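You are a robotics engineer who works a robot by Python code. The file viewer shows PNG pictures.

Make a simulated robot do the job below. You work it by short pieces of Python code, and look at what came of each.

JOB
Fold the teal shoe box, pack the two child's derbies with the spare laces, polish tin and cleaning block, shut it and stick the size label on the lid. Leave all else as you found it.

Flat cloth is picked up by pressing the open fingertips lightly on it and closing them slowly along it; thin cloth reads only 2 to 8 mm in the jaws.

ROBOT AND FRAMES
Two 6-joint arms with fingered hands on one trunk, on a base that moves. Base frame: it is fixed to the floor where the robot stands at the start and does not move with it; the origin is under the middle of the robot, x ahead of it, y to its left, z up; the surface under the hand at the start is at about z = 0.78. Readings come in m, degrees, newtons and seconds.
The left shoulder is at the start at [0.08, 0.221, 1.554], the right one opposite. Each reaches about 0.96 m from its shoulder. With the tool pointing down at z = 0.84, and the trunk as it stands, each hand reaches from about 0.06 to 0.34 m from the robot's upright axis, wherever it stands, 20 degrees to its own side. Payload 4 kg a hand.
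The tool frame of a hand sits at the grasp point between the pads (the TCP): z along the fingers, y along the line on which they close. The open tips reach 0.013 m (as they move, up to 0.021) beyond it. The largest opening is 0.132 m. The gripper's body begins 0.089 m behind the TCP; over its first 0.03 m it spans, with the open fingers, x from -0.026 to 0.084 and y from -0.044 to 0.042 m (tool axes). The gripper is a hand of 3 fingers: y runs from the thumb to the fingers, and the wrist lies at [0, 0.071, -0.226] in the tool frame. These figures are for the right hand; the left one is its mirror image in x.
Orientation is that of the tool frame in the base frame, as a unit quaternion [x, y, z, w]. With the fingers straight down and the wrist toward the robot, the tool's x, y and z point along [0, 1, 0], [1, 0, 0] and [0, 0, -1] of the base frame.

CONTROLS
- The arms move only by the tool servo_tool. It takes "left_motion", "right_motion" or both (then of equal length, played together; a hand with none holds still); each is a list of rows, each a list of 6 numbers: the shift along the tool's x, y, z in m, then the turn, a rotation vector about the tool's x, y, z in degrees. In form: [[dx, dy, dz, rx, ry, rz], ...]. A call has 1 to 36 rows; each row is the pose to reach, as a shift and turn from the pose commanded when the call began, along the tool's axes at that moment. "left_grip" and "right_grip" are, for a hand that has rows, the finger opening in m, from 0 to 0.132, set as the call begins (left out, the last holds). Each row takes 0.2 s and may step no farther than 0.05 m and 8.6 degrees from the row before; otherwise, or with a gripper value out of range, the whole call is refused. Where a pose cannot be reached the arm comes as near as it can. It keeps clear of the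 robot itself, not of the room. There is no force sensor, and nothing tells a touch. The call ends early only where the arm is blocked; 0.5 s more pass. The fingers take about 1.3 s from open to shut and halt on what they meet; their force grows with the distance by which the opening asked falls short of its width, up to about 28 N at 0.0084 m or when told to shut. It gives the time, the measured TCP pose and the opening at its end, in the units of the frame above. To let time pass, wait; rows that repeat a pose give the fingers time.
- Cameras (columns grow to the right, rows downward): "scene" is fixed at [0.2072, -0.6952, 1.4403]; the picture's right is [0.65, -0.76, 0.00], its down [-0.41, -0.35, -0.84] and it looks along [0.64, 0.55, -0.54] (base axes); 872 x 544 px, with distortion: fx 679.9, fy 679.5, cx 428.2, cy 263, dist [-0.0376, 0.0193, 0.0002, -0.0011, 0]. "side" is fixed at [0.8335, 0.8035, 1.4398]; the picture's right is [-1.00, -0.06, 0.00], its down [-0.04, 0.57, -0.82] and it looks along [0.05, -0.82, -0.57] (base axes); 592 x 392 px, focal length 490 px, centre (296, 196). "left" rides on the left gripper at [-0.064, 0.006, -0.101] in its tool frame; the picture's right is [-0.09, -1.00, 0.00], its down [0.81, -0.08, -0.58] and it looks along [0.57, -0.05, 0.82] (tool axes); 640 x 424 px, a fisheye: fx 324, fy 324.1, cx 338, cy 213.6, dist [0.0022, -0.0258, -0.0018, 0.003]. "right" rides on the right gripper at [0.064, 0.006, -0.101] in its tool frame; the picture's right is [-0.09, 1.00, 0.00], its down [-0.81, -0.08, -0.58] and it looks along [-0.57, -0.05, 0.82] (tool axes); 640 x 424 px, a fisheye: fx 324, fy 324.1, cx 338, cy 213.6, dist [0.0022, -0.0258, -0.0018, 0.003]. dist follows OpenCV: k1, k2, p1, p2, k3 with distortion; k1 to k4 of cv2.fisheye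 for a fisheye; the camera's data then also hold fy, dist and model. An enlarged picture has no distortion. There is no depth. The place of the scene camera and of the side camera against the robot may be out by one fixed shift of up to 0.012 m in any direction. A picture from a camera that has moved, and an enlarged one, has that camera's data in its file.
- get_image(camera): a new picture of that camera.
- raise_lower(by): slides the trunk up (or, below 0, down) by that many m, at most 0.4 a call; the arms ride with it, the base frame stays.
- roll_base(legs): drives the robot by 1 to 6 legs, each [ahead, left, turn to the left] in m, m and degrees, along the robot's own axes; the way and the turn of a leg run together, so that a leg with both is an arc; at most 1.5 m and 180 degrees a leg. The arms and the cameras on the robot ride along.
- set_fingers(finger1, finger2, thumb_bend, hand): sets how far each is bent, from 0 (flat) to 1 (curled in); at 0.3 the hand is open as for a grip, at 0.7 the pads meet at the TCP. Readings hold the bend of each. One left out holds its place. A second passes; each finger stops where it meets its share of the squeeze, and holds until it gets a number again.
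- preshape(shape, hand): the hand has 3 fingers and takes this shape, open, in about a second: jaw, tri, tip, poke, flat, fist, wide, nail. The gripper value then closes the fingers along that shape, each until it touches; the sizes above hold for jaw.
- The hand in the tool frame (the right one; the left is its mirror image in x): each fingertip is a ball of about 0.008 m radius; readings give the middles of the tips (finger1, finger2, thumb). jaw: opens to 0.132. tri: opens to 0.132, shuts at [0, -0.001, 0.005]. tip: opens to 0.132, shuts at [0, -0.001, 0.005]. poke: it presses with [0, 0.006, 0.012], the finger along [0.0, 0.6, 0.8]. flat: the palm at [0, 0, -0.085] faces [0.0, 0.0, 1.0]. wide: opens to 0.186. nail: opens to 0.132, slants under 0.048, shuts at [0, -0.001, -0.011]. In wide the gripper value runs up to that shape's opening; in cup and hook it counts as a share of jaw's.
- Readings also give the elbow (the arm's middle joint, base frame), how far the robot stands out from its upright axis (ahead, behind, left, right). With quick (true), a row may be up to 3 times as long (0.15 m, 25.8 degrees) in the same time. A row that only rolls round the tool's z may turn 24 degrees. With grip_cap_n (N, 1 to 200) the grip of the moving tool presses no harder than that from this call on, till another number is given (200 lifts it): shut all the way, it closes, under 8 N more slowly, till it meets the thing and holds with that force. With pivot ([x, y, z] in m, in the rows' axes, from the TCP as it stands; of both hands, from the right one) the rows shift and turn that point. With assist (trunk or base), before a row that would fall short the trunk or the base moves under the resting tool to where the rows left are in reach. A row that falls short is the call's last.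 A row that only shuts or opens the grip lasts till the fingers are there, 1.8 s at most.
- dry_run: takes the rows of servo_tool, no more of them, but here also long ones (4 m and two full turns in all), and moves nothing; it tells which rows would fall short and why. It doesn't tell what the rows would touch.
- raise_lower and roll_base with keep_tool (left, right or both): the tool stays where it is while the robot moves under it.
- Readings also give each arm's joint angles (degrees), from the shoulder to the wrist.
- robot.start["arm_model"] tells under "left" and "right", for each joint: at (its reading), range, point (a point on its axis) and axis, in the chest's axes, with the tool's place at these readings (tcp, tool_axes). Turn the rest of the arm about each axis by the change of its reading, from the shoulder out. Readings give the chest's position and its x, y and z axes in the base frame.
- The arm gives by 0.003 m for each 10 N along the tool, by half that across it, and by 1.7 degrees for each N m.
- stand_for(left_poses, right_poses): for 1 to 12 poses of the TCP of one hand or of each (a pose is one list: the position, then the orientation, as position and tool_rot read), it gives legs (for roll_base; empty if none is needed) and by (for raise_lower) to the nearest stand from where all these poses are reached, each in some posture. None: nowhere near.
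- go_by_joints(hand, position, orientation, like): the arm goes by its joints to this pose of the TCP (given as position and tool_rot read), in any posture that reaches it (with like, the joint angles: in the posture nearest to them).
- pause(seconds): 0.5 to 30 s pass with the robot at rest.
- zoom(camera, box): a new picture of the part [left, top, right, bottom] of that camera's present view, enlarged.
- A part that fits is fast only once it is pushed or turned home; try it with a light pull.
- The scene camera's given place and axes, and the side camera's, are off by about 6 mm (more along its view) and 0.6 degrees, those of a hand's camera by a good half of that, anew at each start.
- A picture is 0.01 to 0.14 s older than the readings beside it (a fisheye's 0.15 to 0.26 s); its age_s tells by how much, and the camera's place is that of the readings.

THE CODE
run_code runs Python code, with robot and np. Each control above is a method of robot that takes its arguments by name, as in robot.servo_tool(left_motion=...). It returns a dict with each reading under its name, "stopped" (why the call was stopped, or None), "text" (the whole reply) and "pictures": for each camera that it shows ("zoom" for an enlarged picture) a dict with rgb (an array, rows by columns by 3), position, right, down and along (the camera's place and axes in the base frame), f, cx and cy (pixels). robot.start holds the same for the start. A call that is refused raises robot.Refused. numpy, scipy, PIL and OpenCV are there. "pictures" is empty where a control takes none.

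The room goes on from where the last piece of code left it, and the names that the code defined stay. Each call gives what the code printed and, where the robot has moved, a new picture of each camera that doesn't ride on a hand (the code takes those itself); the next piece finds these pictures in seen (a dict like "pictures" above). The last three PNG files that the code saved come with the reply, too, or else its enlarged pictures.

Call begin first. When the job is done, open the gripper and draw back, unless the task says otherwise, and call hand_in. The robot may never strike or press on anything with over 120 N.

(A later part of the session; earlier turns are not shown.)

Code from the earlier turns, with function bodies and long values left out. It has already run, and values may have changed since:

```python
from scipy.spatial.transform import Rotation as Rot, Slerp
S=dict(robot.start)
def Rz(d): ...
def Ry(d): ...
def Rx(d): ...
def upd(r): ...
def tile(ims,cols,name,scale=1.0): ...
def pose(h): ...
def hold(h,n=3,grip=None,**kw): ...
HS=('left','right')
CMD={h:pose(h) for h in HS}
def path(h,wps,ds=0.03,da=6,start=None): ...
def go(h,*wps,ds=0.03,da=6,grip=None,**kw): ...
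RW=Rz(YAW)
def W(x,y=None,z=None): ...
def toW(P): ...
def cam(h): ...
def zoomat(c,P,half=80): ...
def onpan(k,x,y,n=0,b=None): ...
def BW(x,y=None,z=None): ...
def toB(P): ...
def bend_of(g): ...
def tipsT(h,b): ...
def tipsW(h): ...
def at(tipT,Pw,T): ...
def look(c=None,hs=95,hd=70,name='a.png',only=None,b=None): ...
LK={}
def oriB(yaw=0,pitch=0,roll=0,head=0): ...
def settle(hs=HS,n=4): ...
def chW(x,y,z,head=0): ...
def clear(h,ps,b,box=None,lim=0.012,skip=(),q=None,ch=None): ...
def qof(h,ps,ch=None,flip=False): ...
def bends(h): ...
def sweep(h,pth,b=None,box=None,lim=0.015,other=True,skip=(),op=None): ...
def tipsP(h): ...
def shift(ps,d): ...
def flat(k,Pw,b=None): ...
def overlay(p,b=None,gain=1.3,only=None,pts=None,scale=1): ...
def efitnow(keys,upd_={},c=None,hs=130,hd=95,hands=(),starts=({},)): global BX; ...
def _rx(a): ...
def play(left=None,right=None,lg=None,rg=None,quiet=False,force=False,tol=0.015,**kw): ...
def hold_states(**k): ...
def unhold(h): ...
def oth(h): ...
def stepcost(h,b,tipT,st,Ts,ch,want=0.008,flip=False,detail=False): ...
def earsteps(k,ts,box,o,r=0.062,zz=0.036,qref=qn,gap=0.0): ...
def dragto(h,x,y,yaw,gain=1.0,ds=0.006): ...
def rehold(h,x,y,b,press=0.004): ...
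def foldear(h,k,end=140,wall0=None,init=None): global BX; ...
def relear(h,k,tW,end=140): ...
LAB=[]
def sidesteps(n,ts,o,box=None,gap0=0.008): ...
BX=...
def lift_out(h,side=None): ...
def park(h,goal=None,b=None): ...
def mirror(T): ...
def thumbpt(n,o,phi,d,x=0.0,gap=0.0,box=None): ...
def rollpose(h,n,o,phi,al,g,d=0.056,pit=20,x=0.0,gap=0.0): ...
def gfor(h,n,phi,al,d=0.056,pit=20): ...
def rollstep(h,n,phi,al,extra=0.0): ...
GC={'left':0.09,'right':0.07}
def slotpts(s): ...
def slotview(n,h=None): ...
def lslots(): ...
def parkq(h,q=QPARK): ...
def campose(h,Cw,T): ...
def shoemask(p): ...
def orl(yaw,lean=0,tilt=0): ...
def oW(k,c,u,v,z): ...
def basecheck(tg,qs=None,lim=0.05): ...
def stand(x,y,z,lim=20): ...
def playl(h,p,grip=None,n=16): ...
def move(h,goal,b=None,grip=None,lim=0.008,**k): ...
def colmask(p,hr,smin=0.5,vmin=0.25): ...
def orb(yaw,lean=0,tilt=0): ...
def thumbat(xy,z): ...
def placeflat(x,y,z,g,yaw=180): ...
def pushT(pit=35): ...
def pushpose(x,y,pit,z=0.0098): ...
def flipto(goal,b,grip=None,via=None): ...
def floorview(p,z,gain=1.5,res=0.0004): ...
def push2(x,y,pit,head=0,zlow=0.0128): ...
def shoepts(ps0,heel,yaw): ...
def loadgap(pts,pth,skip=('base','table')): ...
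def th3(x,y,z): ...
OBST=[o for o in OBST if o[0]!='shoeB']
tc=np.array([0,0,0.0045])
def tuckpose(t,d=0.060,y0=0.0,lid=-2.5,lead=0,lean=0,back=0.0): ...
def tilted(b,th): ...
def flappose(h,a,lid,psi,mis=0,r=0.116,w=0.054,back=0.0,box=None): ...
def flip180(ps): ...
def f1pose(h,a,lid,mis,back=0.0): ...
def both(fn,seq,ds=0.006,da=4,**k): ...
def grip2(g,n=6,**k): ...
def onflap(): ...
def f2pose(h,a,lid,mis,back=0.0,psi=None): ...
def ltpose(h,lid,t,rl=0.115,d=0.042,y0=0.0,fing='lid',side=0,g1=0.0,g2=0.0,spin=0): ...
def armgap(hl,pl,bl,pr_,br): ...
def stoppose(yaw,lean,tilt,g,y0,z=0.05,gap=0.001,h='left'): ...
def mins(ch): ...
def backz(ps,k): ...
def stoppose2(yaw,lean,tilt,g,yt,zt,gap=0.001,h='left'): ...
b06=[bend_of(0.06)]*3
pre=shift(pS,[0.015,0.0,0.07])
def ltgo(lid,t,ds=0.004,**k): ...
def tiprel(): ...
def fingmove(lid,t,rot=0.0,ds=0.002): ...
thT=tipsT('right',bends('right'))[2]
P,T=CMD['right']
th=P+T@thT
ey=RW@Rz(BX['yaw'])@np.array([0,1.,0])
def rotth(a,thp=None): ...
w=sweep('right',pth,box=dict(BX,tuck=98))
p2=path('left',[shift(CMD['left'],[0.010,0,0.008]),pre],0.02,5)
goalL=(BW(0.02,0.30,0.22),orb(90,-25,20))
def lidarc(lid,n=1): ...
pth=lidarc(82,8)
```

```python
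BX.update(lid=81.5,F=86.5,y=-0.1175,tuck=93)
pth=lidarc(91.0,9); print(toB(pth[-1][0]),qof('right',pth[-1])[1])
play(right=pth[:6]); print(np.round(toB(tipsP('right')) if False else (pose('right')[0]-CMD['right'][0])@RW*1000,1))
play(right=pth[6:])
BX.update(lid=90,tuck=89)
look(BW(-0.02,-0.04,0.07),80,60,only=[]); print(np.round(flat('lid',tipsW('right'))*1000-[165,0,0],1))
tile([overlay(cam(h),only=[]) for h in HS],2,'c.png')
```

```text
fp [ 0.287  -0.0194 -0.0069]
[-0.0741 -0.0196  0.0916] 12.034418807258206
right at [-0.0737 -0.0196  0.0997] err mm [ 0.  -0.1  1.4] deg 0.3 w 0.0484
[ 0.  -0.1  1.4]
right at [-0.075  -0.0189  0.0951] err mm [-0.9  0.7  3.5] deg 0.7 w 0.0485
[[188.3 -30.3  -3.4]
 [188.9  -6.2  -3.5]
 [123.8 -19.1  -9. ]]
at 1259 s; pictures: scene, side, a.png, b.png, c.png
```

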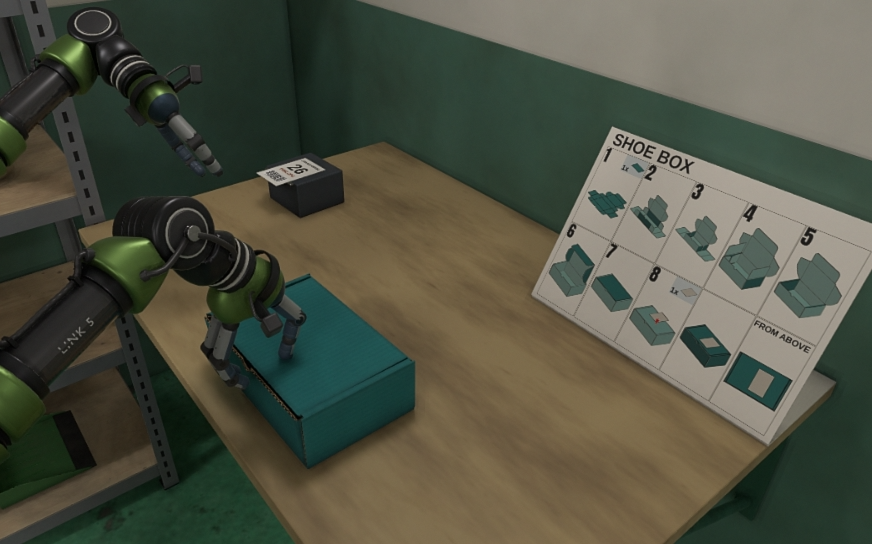

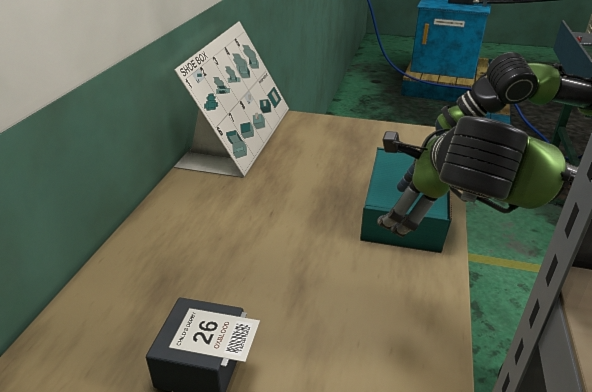

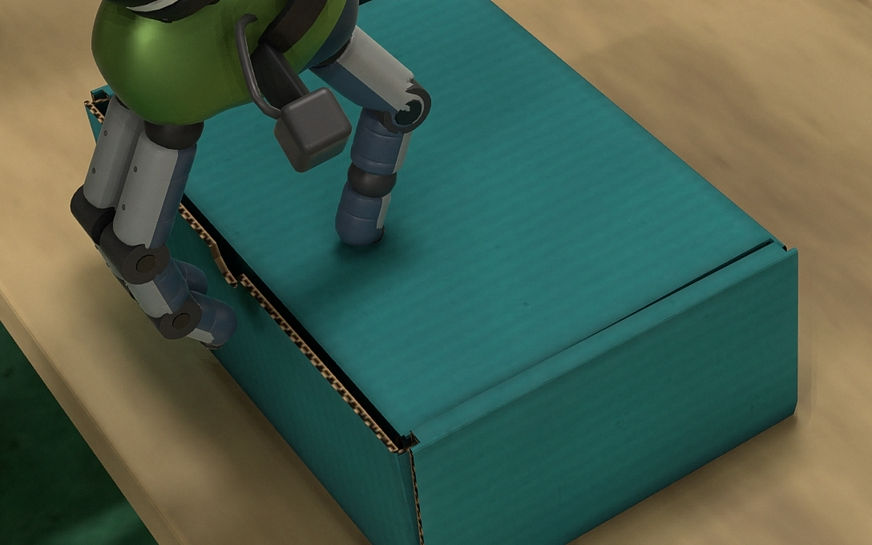

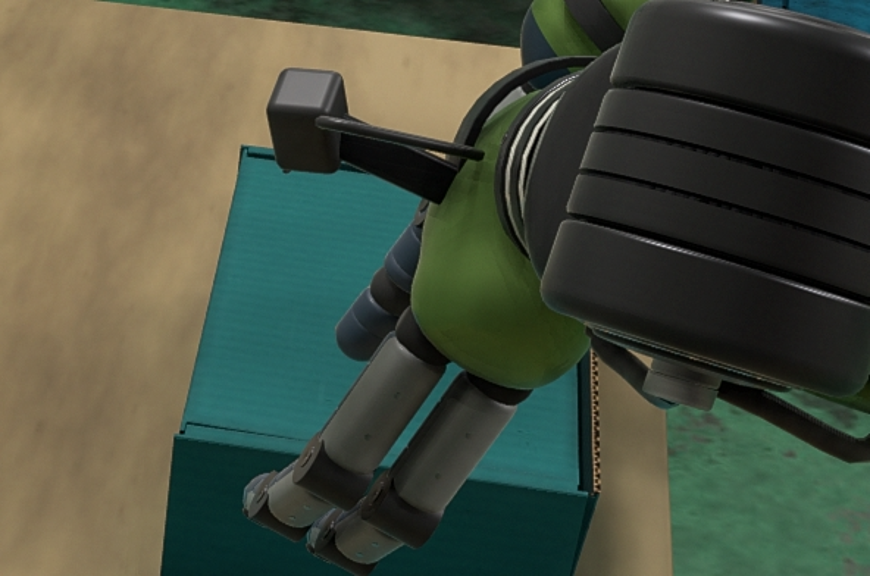

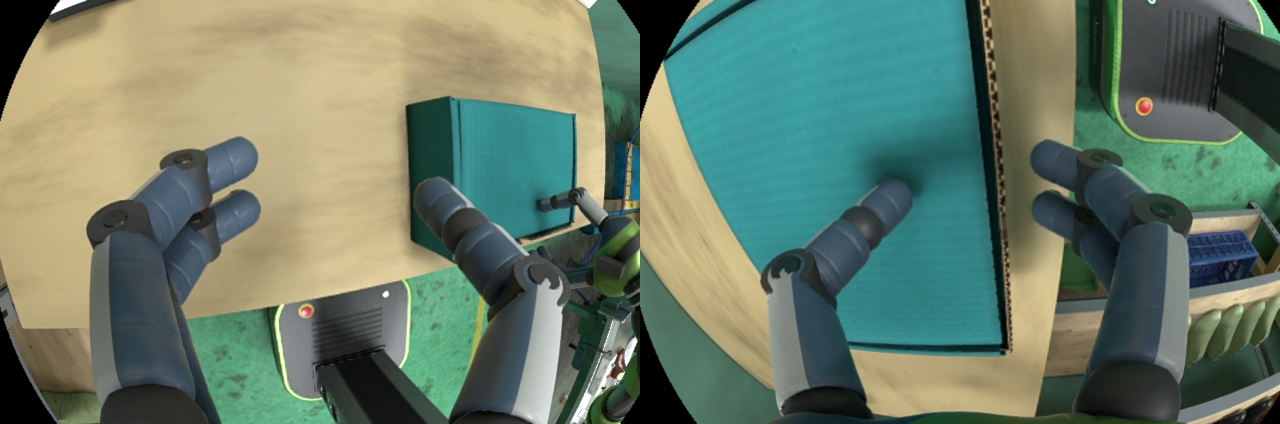

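```python
upd(robot.pause(seconds=2))
go('right',shift(CMD['right'],[0,0,0.028]),ds=0.005)
a1=zoomat('scene',BW(-0.02,-0.08,0.07),50)
upd(robot.pause(seconds=8))
a2=zoomat('scene',BW(-0.02,-0.08,0.07),50)
overlay(a1,gain=1.6,only=[]).save('a.png'); overlay(a2,gain=1.6,only=[]).save('b.png')
tile([overlay(cam(h),only=[]) for h in HS],2,'c.png')
```

```text
right at [-0.0751 -0.0192  0.1206] err mm [-0.9  0.4  1. ] deg 0.2 w 0.049
at 1270 s; pictures: scene, side, a.png, b.png, c.png
```

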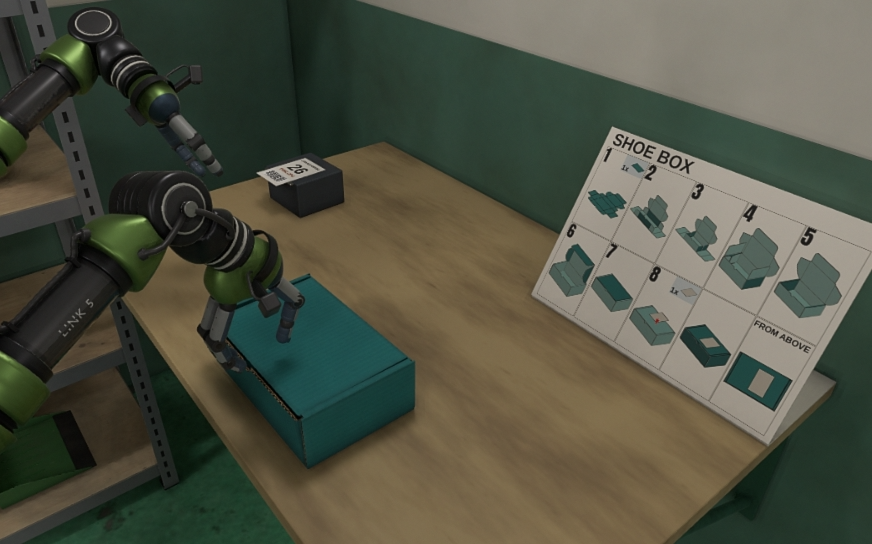

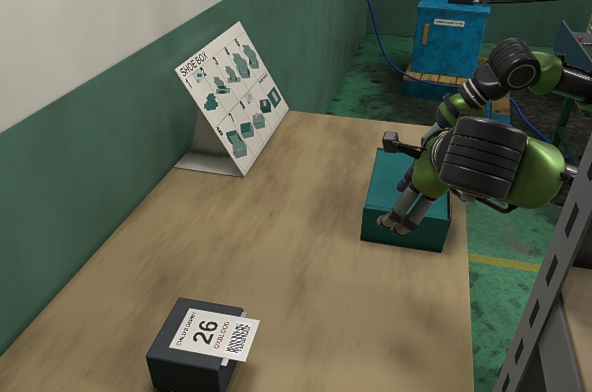

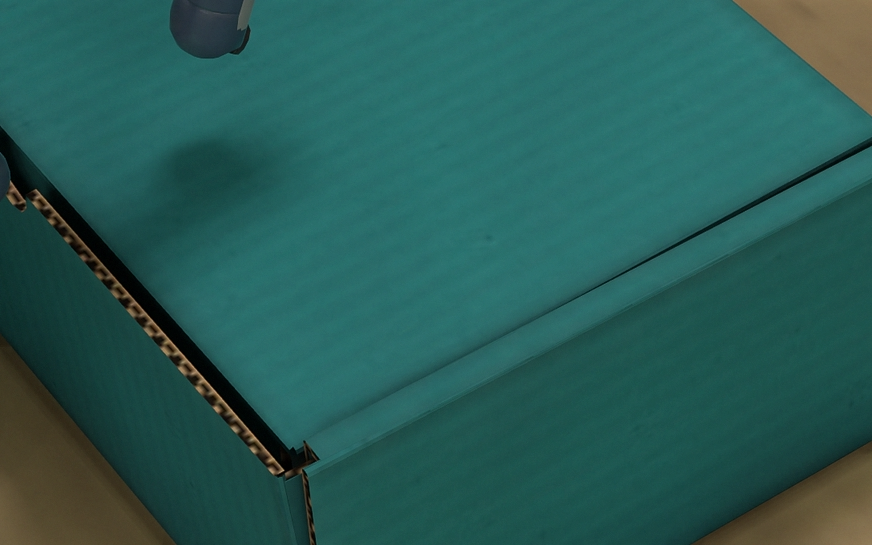

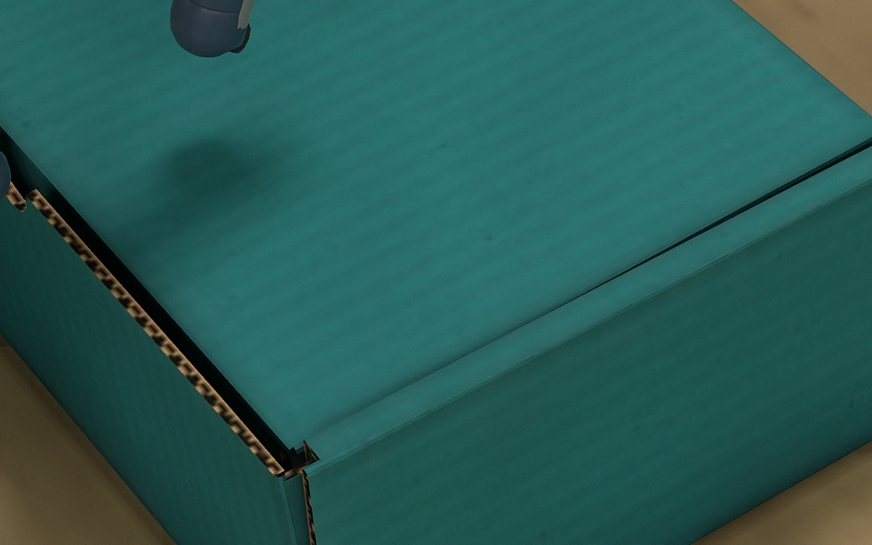

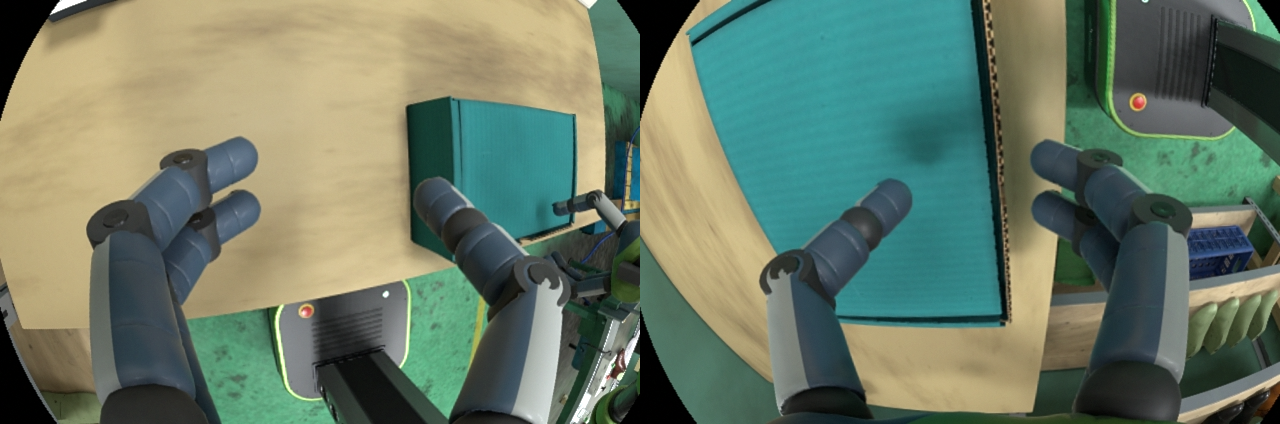

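```python
go('right',shift(CMD['right'],[0.0,-0.03,0.09]),ds=0.02)
efitnow(['x','y','yaw','F'],dict(lid=90.3,tuck=89),c=BW(0,0,0.05),hs=100,hd=70,hands=HS)
c=W(0.22,0.378,0.06)
overlay(zoomat('scene',c,40),gain=1.5,only=[]).save('a.png'); overlay(zoomat('side',c,55),gain=1.2,only=[],scale=1.47).save('b.png')
print(LAB,OBST)
```

```text
right at [-0.0744 -0.0499  0.2086] err mm [-0.2 -0.4 -1. ] deg 0.1 w 0.049
efit {'x': -0.031, 'y': -0.118, 'yaw': 1.1, 'F': 90.4} score 574
[array([0.274 , 0.3415, 0.0779]), array([0.1609, 0.3343, 0.0757]), array([0.1571, 0.4104, 0.0763]), array([0.27  , 0.4173, 0.0777])] [('card', (0.368, -0.6, 0.0), (0.52, -0.15, 0.27)), ('disp', (0.185, 0.315, 0), (0.302, 0.442, 0.078)), ('label', (0.155, 0.332, 0.072), (0.276, 0.42, 0.082)), ('shelf', (-1.0, 0.555, -0.8), (-0.08, 1.0, 1.2)), ('wall', (0.555, -2, -1), (1, 2, 2))]
at 1272 s; pictures: scene, side, c.png, a.png, b.png
```

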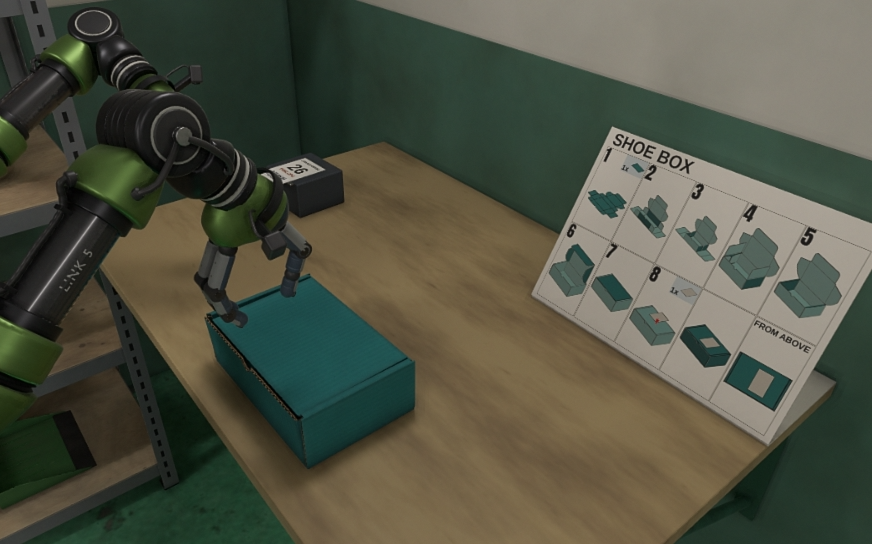

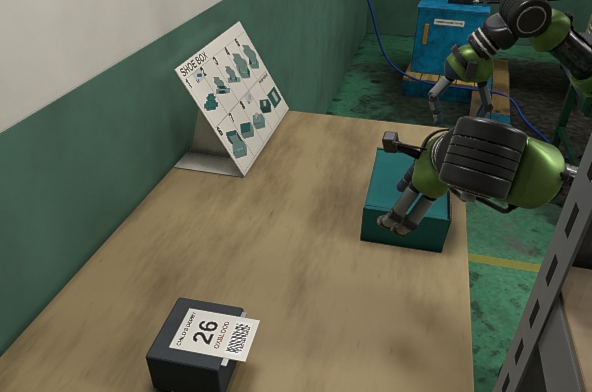

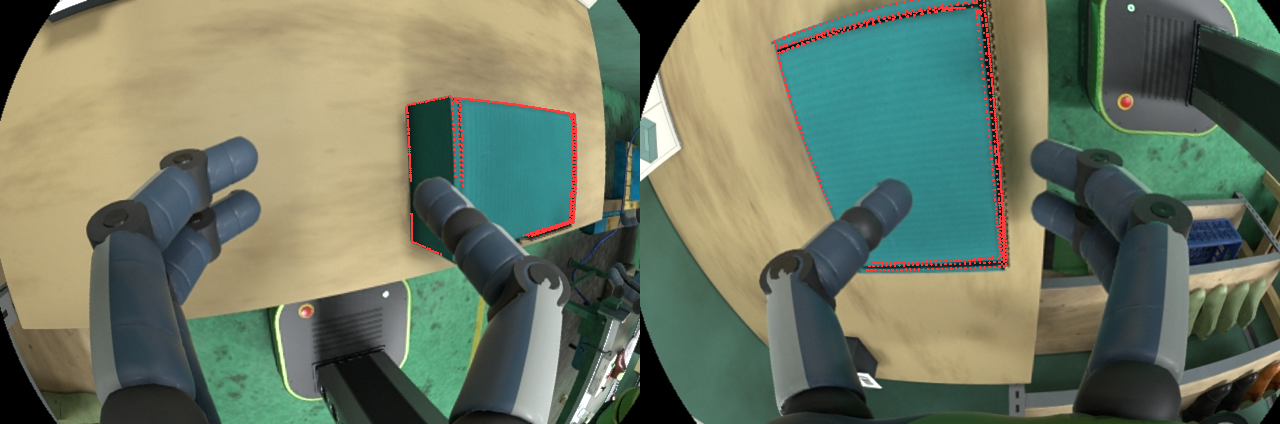

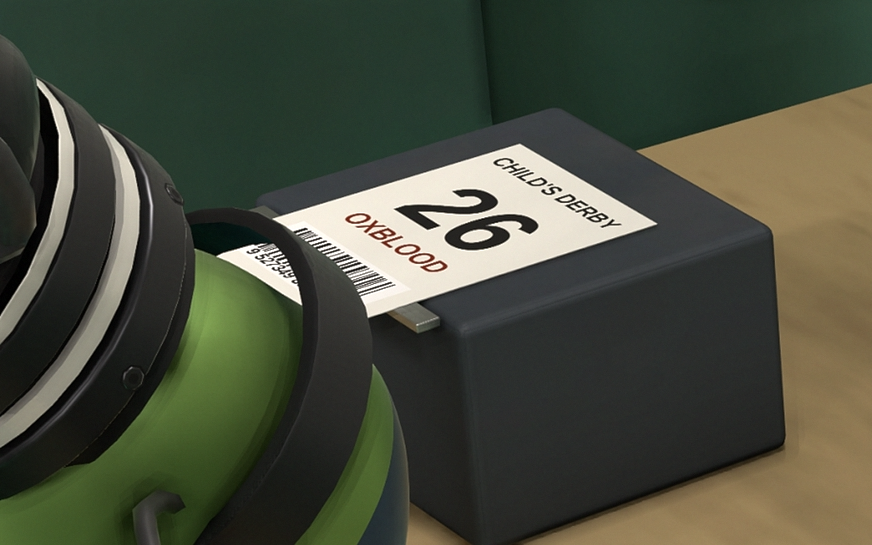

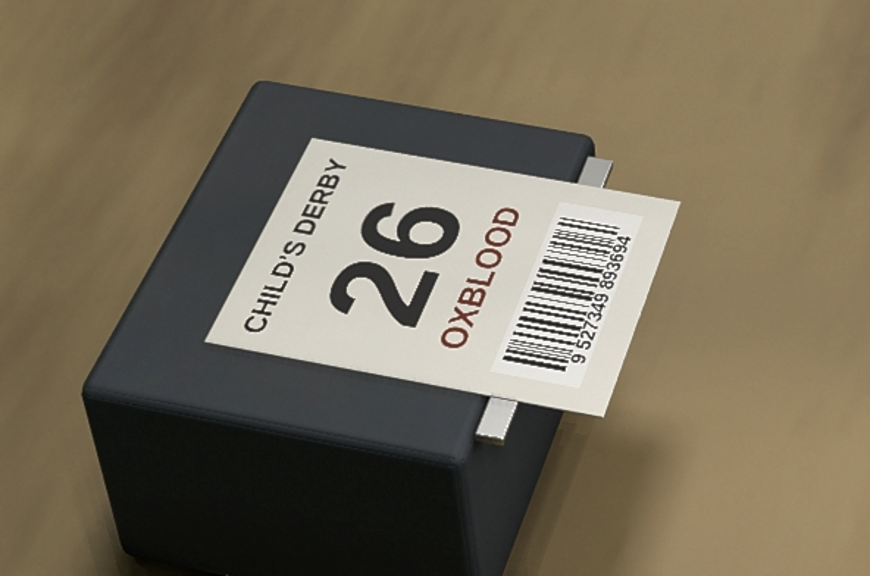

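```python
BX.update(F=87,lid=90.3,tuck=89,y=-0.1175)
LAB=np.array(LAB); ex=(LAB[0]-LAB[1]+LAB[3]-LAB[2]); labyaw=np.degrees(np.arctan2(ex[1],ex[0])); near=(LAB[1]+LAB[2])/2; print(labyaw,near)
def Tlab(head,pitch,roll=0): 
    "z along heading, dipping by pitch; y up"
    return RW@Rz(head)@Ry(pitch)@Rx(roll)@np.c_[[0,1,0],[0,0,1],[1,0,0]]
print(np.linalg.det(Tlab(0,0)))
def pickpose(pitch,back=0.0,dz=0.0,ins=0.009):
    T=Tlab(labyaw,pitch); p=W(near+Rz(labyaw)@np.array([ins-back,0,dz])); return at(tc,p,T)
def placepose(pitch,zz=0.115): return at(tc,BW(-0.046,-0.02,zz),Tlab(BX['yaw'],pitch))
for x in(-0.75,-0.68,-0.6,-0.52):
  for y in(-0.25,-0.12,0.0,0.08):
    for z in(0.46,0.55,0.64):
        c=chW(x,y,z); a=[round(min(qof('left',pickpose(p,bk),c)[1] for bk in(0,0.06))) for p in(0,15)]; b_=[round(qof('left',placepose(p),c)[1]) for p in(15,35)]
        if max(a)>8 or max(b_)>8: print(x,y,z,'pick',a,'place',b_,qof('left',pickpose(10),c)[0].round())
```

```text
3.567066835874242 [0.159  0.3723 0.076 ]
1.0000000000000004
-0.75 -0.25 0.46 pick [-45, -46] place [27, 2] [ 32.  64.   0.  12.  27. -43. -42.]
-0.75 -0.25 0.55 pick [-65, -62] place [21, 15] [ 32.  58.   0.  12.  30. -37. -47.]
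-0.75 -0.25 0.64 pick [-89, -83] place [20, 30] [ 32.  52.   0.  12.  34. -33. -52.]
-0.75 -0.12 0.46 pick [-18, -18] place [27, 4] [ 22.  62.   0.  12.  20. -38. -31.]
-0.75 -0.12 0.55 pick [-39, -36] place [22, 17] [ 22.  56.   0.  12.  23. -32. -35.]
-0.75 -0.12 0.64 pick [-64, -58] place [21, 31] [ 22.  50.   0.  12.  27. -27. -39.]
-0.75 0.0 0.46 pick [15, 15] place [29, 10] [ 12.  48.   0.  39.   8. -48. -12.]
-0.75 0.0 0.55 pick [-23, -20] place [41, 23] [ 12.  55.   0.  12.  12. -28. -18.]
-0.75 0.0 0.64 pick [-50, -43] place [34, 34] [ 12.  49.   0.  12.  15. -22. -21.]
-0.75 0.08 0.46 pick [23, 22] place [32, 16] [  5.  44.   0.  46.   2. -51.  -2.]
-0.75 0.08 0.55 pick [-18, -15] place [34, 30] [  5.  54.   0.  12.   3. -26.  -4.]
-0.68 -0.25 0.46 pick [-19, -18] place [16, -3] [ 35.  62.   0.  12.  29. -43. -47.]
-0.68 -0.25 0.55 pick [-40, -36] place [16, 12] [ 35.  56.   0.  12.  33. -37. -52.]
-0.68 -0.25 0.64 pick [-65, -58] place [15, 18] [ 35.  50.   0.  12.  38. -33. -58.]
-0.68 -0.12 0.46 pick [29, 30] place [6, -1] [ 25.  40.   0.  53.  16. -57. -26.]
-0.68 -0.12 0.55 pick [-12, 3] place [3, 13] [ 25.  48.   0.  24.  23. -36. -36.]
-0.68 -0.12 0.64 pick [-39, -31] place [3, 15] [ 25.  48.   0.  12.  33. -26. -47.]
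-0.68 0.0 0.46 pick [44, 42] place [22, 4] [ 14.  32.   0.  67.   8. -60. -12.]
-0.68 0.0 0.55 pick [23, 28] place [13, 16] [ 14.  34.   0.  50.  10. -45. -15.]
-0.68 0.0 0.64 pick [-23, -15] place [13, 30] [ 14.  46.   0.  12.  20. -20. -27.]
-0.68 0.08 0.46 pick [48, 41] place [25, 9] [  6.  30.   0.  71.   2. -62.  -3.]
-0.68 0.08 0.55 pick [29, 33] place [30, 21] [  6.  31.   0.  55.   2. -46.  -3.]
-0.68 0.08 0.64 pick [-18, -7] place [30, 32] [  6.  45.   0.  12.   5. -18.  -7.]
-0.6 -0.25 0.46 pick [28, 30] place [12, -6] [ 39.  41.   0.  53.  25. -62. -41.]
-0.6 -0.25 0.55 pick [-13, 4] place [12, 10] [ 39.  48.   0.  23.  34. -42. -55.]
-0.6 -0.25 0.64 pick [-40, -31] place [12, 16] [ 39.  48.   0.  12.  43. -33. -66.]
-0.6 -0.12 0.46 pick [53, 36] place [-3, -6] [ 28.  27.   0.  76.  17. -67. -26.]
-0.6 -0.12 0.55 pick [35, 40] place [-2, 1] [ 28.  27.   0.  61.  20. -53. -32.]
-0.6 -0.12 0.64 pick [-12, 13] place [2, 3] [ 28.  35.   0.  32.  30. -33. -45.]
-0.6 0.0 0.46 pick [49, 36] place [-7, -2] [ 16.  19.   0.  88.   9. -68. -13.]
-0.6 0.0 0.55 pick [48, 50] place [-15, 9] [ 16.  19.   0.  74.  10. -54. -16.]
-0.6 0.0 0.64 pick [23, 33] place [-15, 2] [ 16.  22.   0.  53.  14. -37. -21.]
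-0.6 0.08 0.46 pick [38, 36] place [6, 2] [  7.  17.   0.  91.   2. -68.  -4.]
-0.6 0.08 0.55 pick [36, 47] place [0, 15] [  7.  16.   0.  78.   3. -54.  -4.]
-0.6 0.08 0.64 pick [29, 38] place [1, 20] [  7.  19.   0.  58.   4. -37.  -6.]
-0.52 -0.25 0.46 pick [48, 33] place [3, -8] [ 44.  29.   0.  73.  26. -72. -42.]
-0.52 -0.25 0.55 pick [29, 36] place [6, 11] [ 44.  29.   0.  57.  30. -58. -50.]
-0.52 -0.25 0.64 pick [-18, 5] place [6, 14] [ 44.  42.   0.  18.  45. -37. -72.]
-0.52 -0.12 0.46 pick [47, 31] place [-13, -9] [ 33.  16.   0.  93.  19. -74. -29.]
-0.52 -0.12 0.55 pick [53, 45] place [-15, -6] [ 33.  15.   0.  79.  21. -60. -34.]
-0.52 -0.12 0.64 pick [30, 40] place [-13, -3] [ 33.  18.   0.  60.  27. -45. -43.]
-0.52 0.0 0.46 pick [26, 32] place [-26, -7] [ 19.   8.   0. 103.  10. -73. -15.]
-0.52 0.0 0.55 pick [25, 32] place [-23, -18] [ 19.   6.   0.  91.  12. -59. -18.]
-0.52 0.0 0.64 pick [30, 33] place [-26, -18] [ 19.   8.   0.  73.  15. -43. -23.]
-0.52 0.08 0.46 pick [22, 27] place [-18, -3] [  8.   5.   0. 107.   3. -72.  -5.]
-0.52 0.08 0.55 pick [21, 24] place [-23, -4] [  8.   3.   0.  94.   4. -58.  -6.]
-0.52 0.08 0.64 pick [23, 24] place [-23, -8] [  8.   5.   0.  77.   5. -42.  -7.]
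at 1272 s; pictures: none, as the robot has not moved
```

```python
best=[]
for le in(-25,-35,-45):
  for p in[(0.02,-0.30,0.30),(0.05,-0.28,0.30),(0.05,-0.33,0.28)]:
    g=(BW(*p),oriB(-85,-le)); best.append((round(qof('right',g)[1]),le,p,qof('right',g)[0].round()))
print(sorted(best,key=lambda r:-r[0])[:4])
_,le,p,_=sorted(best,key=lambda r:-r[0])[0]
move('right',(BW(*p),oriB(-85,-le)),lim=0.02,want=0.03)
stand(-0.68,0.04,0.53)
print(toW(S['chest position']),toW(pose('left')[0]),toB(pose('right')[0]))
```

```text
[(16, -45, (0.05, -0.28, 0.3), array([ 20.,  17.,   0., 109.,  52., -99.,  68.])), (15, -45, (0.05, -0.33, 0.28), array([  26.,   18.,    0.,  104.,   54., -100.,   62.])), (13, -45, (0.02, -0.3, 0.3), array([  24.,   14.,    0.,  113.,   54., -102.,   67.])), (8, -35, (0.05, -0.28, 0.3), array([  19.,   22.,    0.,  105.,   50., -107.,   77.]))]
sweep right n 39 mg 16 {}
right at [ 0.05   -0.2793  0.3024] err mm [-0.1  0.7  2.4] deg 0.4 w 0.049
basecheck {('left', 'shelf'): (34, 'wrist', np.float64(1.0))}
roll None [-0.6813  0.0399  0.6413] [0.0367, 0.1758, -11.9]
basecheck {('left', 'shelf'): (34, 'wrist', np.float64(0.0))}
trunk None [-0.6822  0.0394  0.5323]
[-0.6822  0.0394  0.5323] [-0.0798  0.315   0.1106] [-0.0121 -0.1445  0.1905]
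at 1286 s; pictures: scene, side
```

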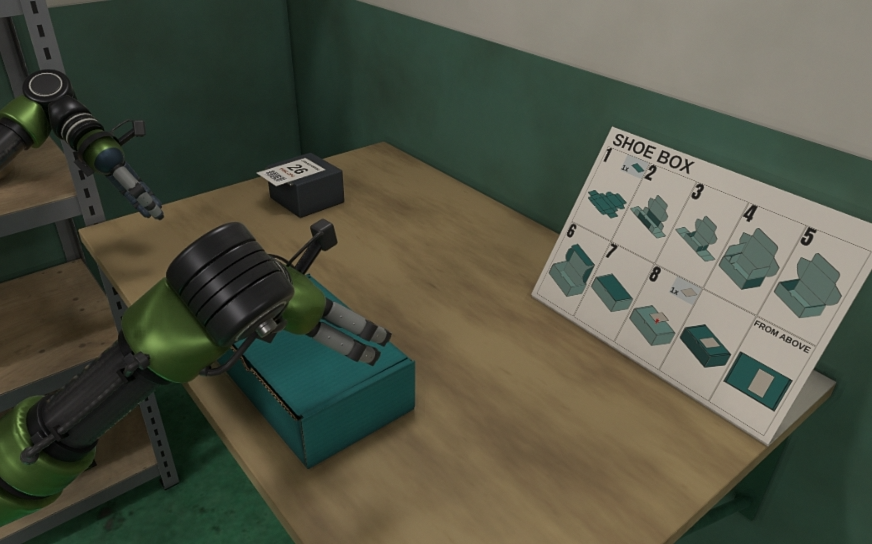

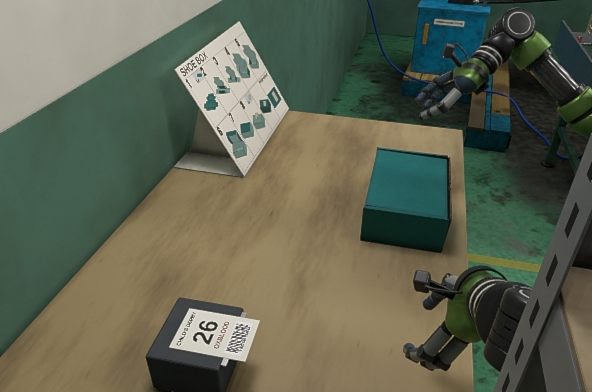

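```python
goal=pickpose(3,0.06); print(qof('left',goal))
b035=[bend_of(0.035)]*3
print(clear('left',goal,b035,lim=0.04,q=qof('left',goal)[0]),clear('left',pickpose(3),b035,lim=0.03,q=qof('left',pickpose(3))[0]))
move('left',goal,b035,grip=0.035,lim=0.010,want=0.02); GC['left']=0.035; settle('left',2)
c=W(0.16,0.372,0.07)
zs=zoomat('scene',c,45); zd=zoomat('side',c,65); hl=cam('left')
pts=list(W(LAB))+list(W(tipsW('left')))
overlay(zs,gain=1.5,only=[],pts=pts).save('a.png'); overlay(zd,gain=1.2,only=[],scale=1.47,pts=pts).save('b.png'); overlay(hl,gain=1.1,only=[],scale=1.5,pts=pts).save('c.png')
```

```text
(array([ 11.3175,  18.5817,   0.    ,  72.5145,   7.792 , -44.697 , -10.6347]), np.float64(50.51446904636623))
{'table': (17, 'th.1')} {'table': (17, 'th.1'), 'disp': (10, 'th.3tip'), 'label': (11, 'f1.3tip')}
sweep left n 18 mg 12 {}
left at [0.145 0.487 0.076] err mm [ 1.   3.3 -0.2] deg 0.3 w 0.0344
settle {'left': [0.5, 1.2, -1.5]}
at 1293 s; pictures: scene, side, a.png, b.png, c.png
```

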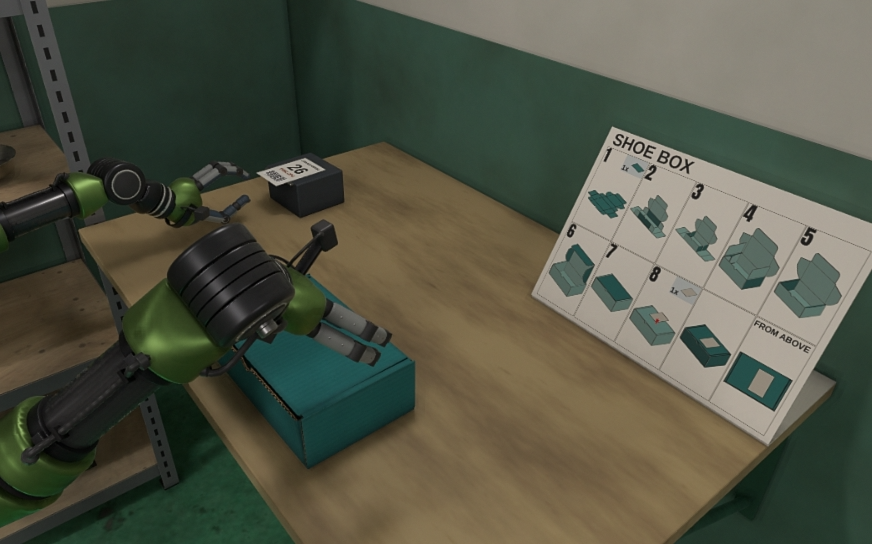

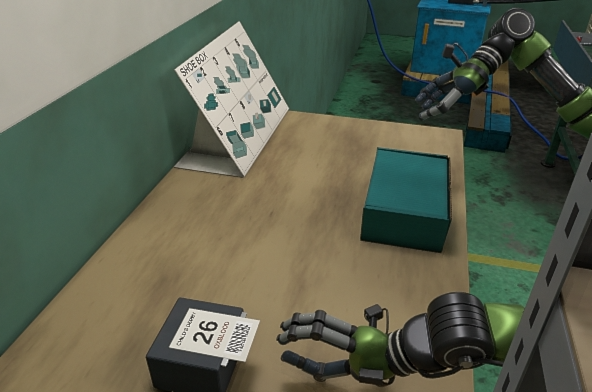

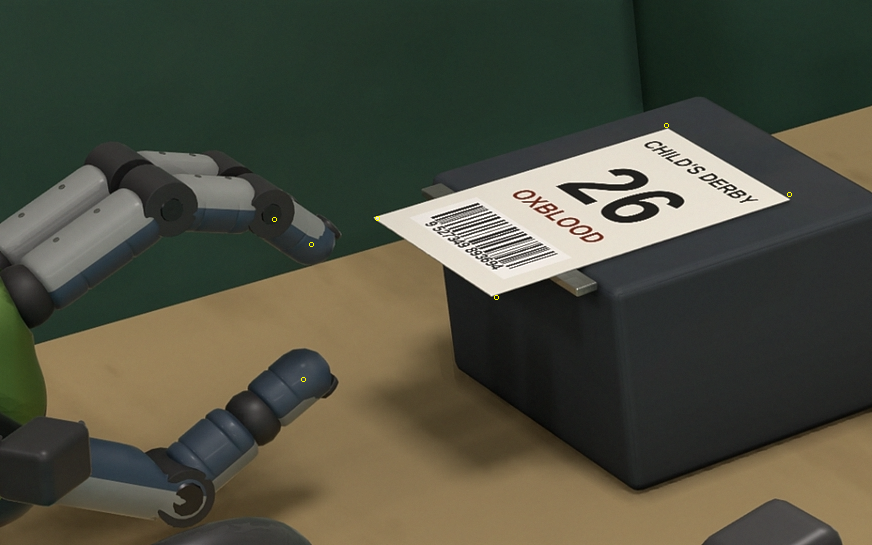

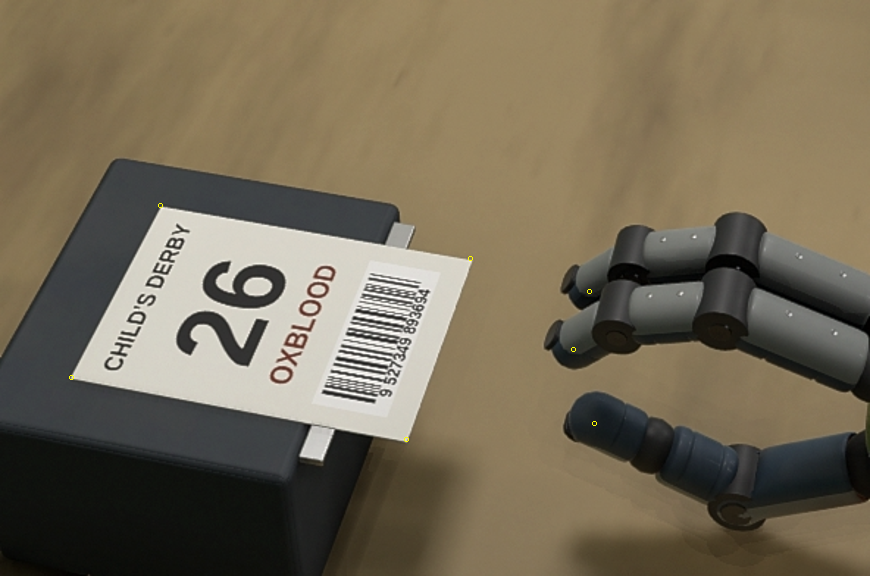

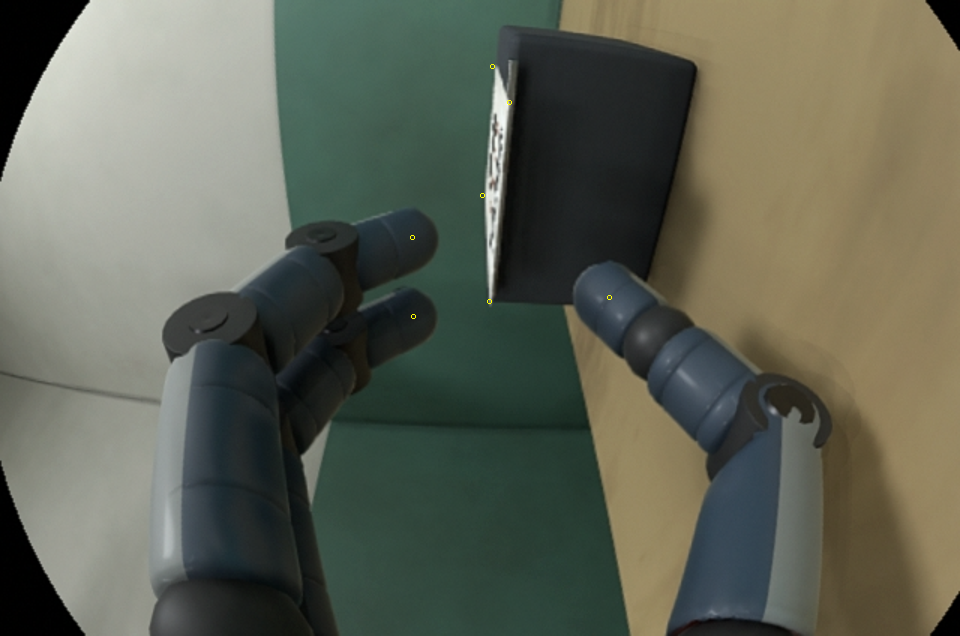

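```python
go('left',pickpose(1,0.02,-0.0003,0.010),pickpose(1,0.0,-0.0003,0.010),ds=0.008)
print(tipsW('left').round(4))
hold('left',8,grip=0.0,grip_cap_n=14); GC['left']=0.0
print(S['left_width'],tipsW('left').round(4),bends('left'))
def lablook(c,hs=45,hd=65,pts=None,h='left'):
    zs=zoomat('scene',c,hs); zd=zoomat('side',c,hd); hl=cam(h); LK.update(scene=zs,side=zd); LK[h]=hl
    overlay(zs,gain=1.5,only=[],pts=pts).save('a.png'); overlay(zd,gain=1.2,only=[],scale=1.47,pts=pts).save('b.png'); overlay(hl,gain=1.1,only=[],scale=1.5,pts=pts).save('c.png')
lablook(W(0.19,0.372,0.07),pts=list(W(LAB)))
```

```text
left at [0.2052 0.4863 0.0754] err mm [ 0.4 -0.1 -0.4] deg 0.2 w 0.0344
[[0.1712 0.3607 0.1004]
 [0.1698 0.3846 0.1006]
 [0.1684 0.3729 0.0496]]
0.0001 [[0.1706 0.3613 0.0825]
 [0.1686 0.3853 0.0815]
 [0.1671 0.372  0.0697]] (0.7000000000000001, 0.71, 0.72)
at 1298 s; pictures: scene, side, a.png, b.png, c.png
```

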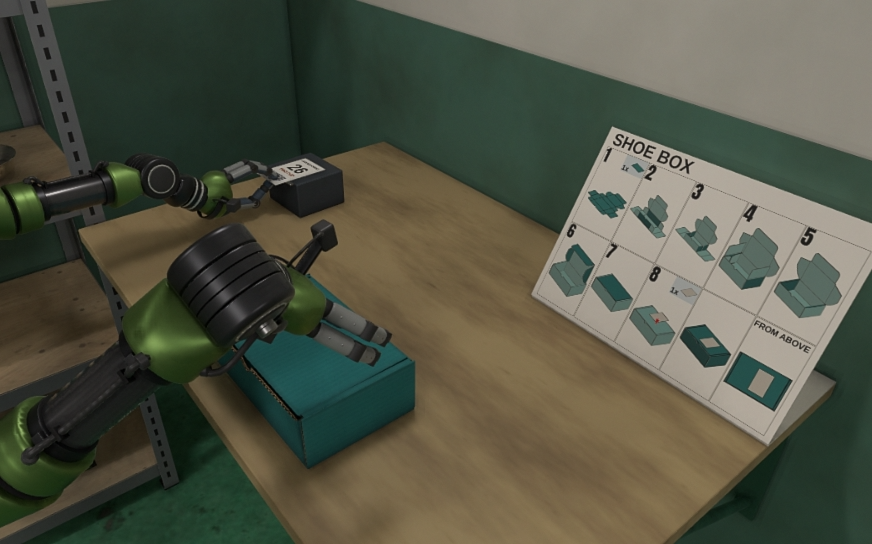

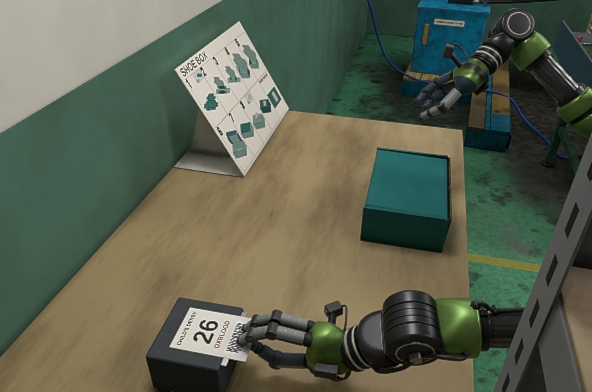

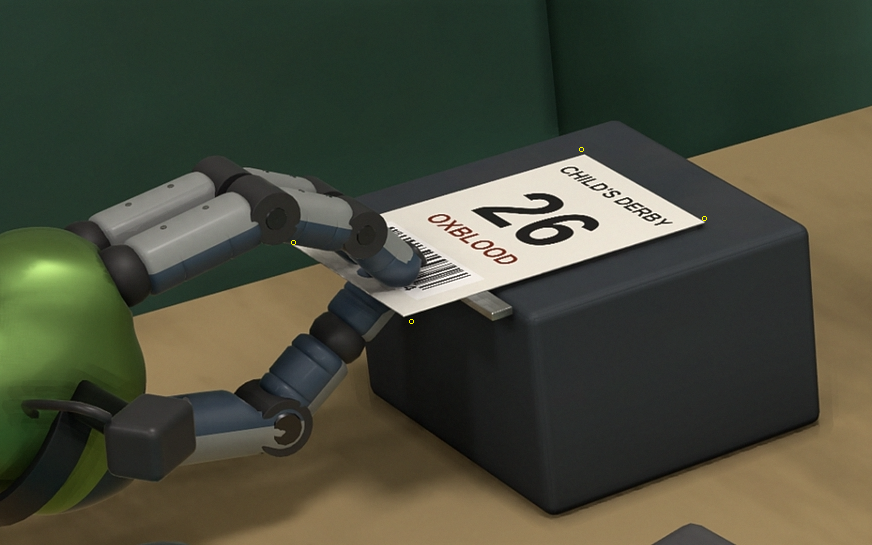

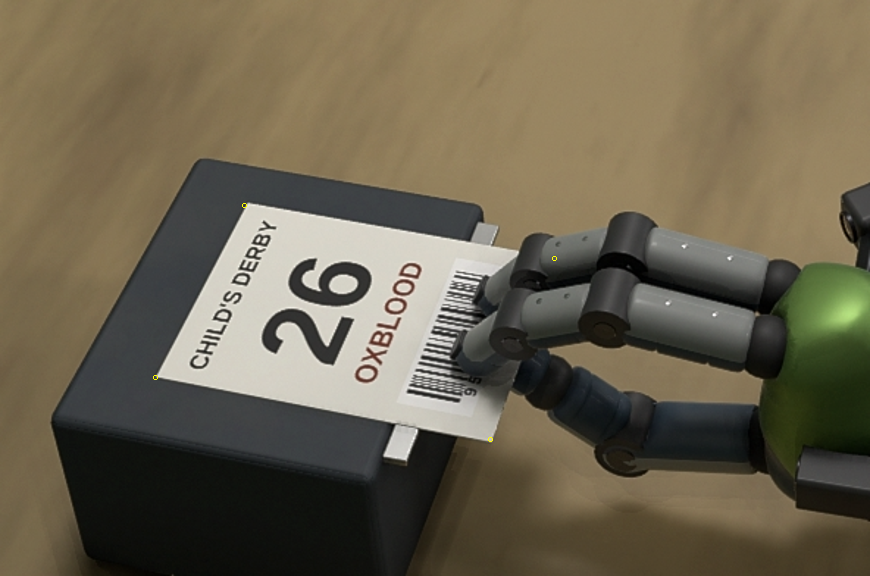

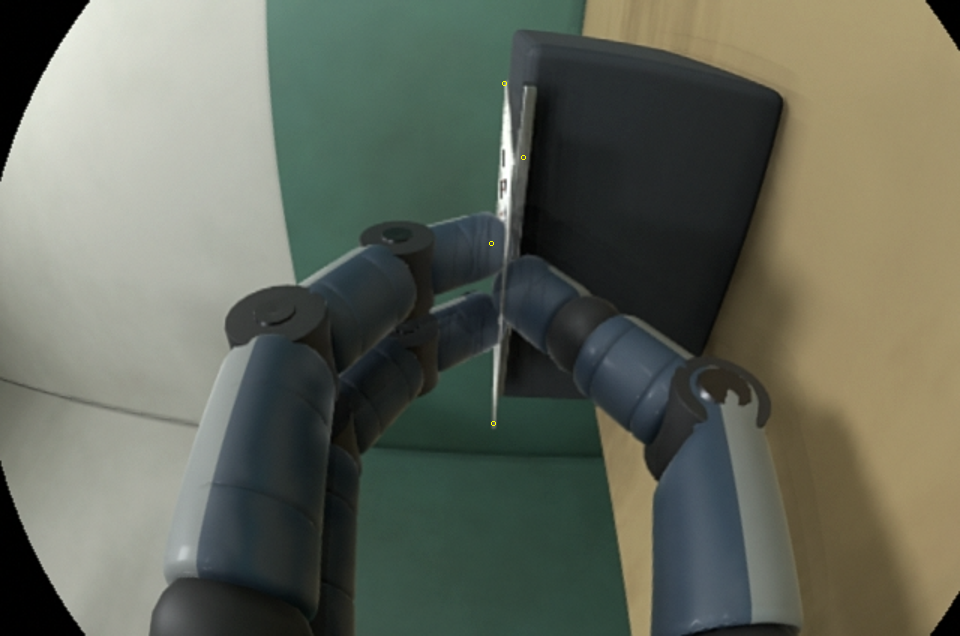

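```python
P,T=CMD['left']; LABT=(W(np.c_[LAB[:,:2],[0.076]*4])-P)@T; print(LABT.round(4))
def labpts(): 
    P,T=pose('left'); return list(P+LABT@T.T)
go('left',pickpose(3,0.005,0.004,0.010),pickpose(4,0.015,0.008,0.010),ds=0.003)
lablook(W(0.19,0.372,0.07),pts=labpts())
```

```text
[[-0.038   0.0021  0.1073]
 [-0.0381  0.0001 -0.006 ]
 [ 0.0381  0.0001 -0.005 ]
 [ 0.038   0.0021  0.1081]]
left at [0.1898 0.4846 0.0858] err mm [ 0.  -1.1  1.5] deg 0.2 w 0.0001
at 1300 s; pictures: scene, side, a.png, b.png, c.png
```

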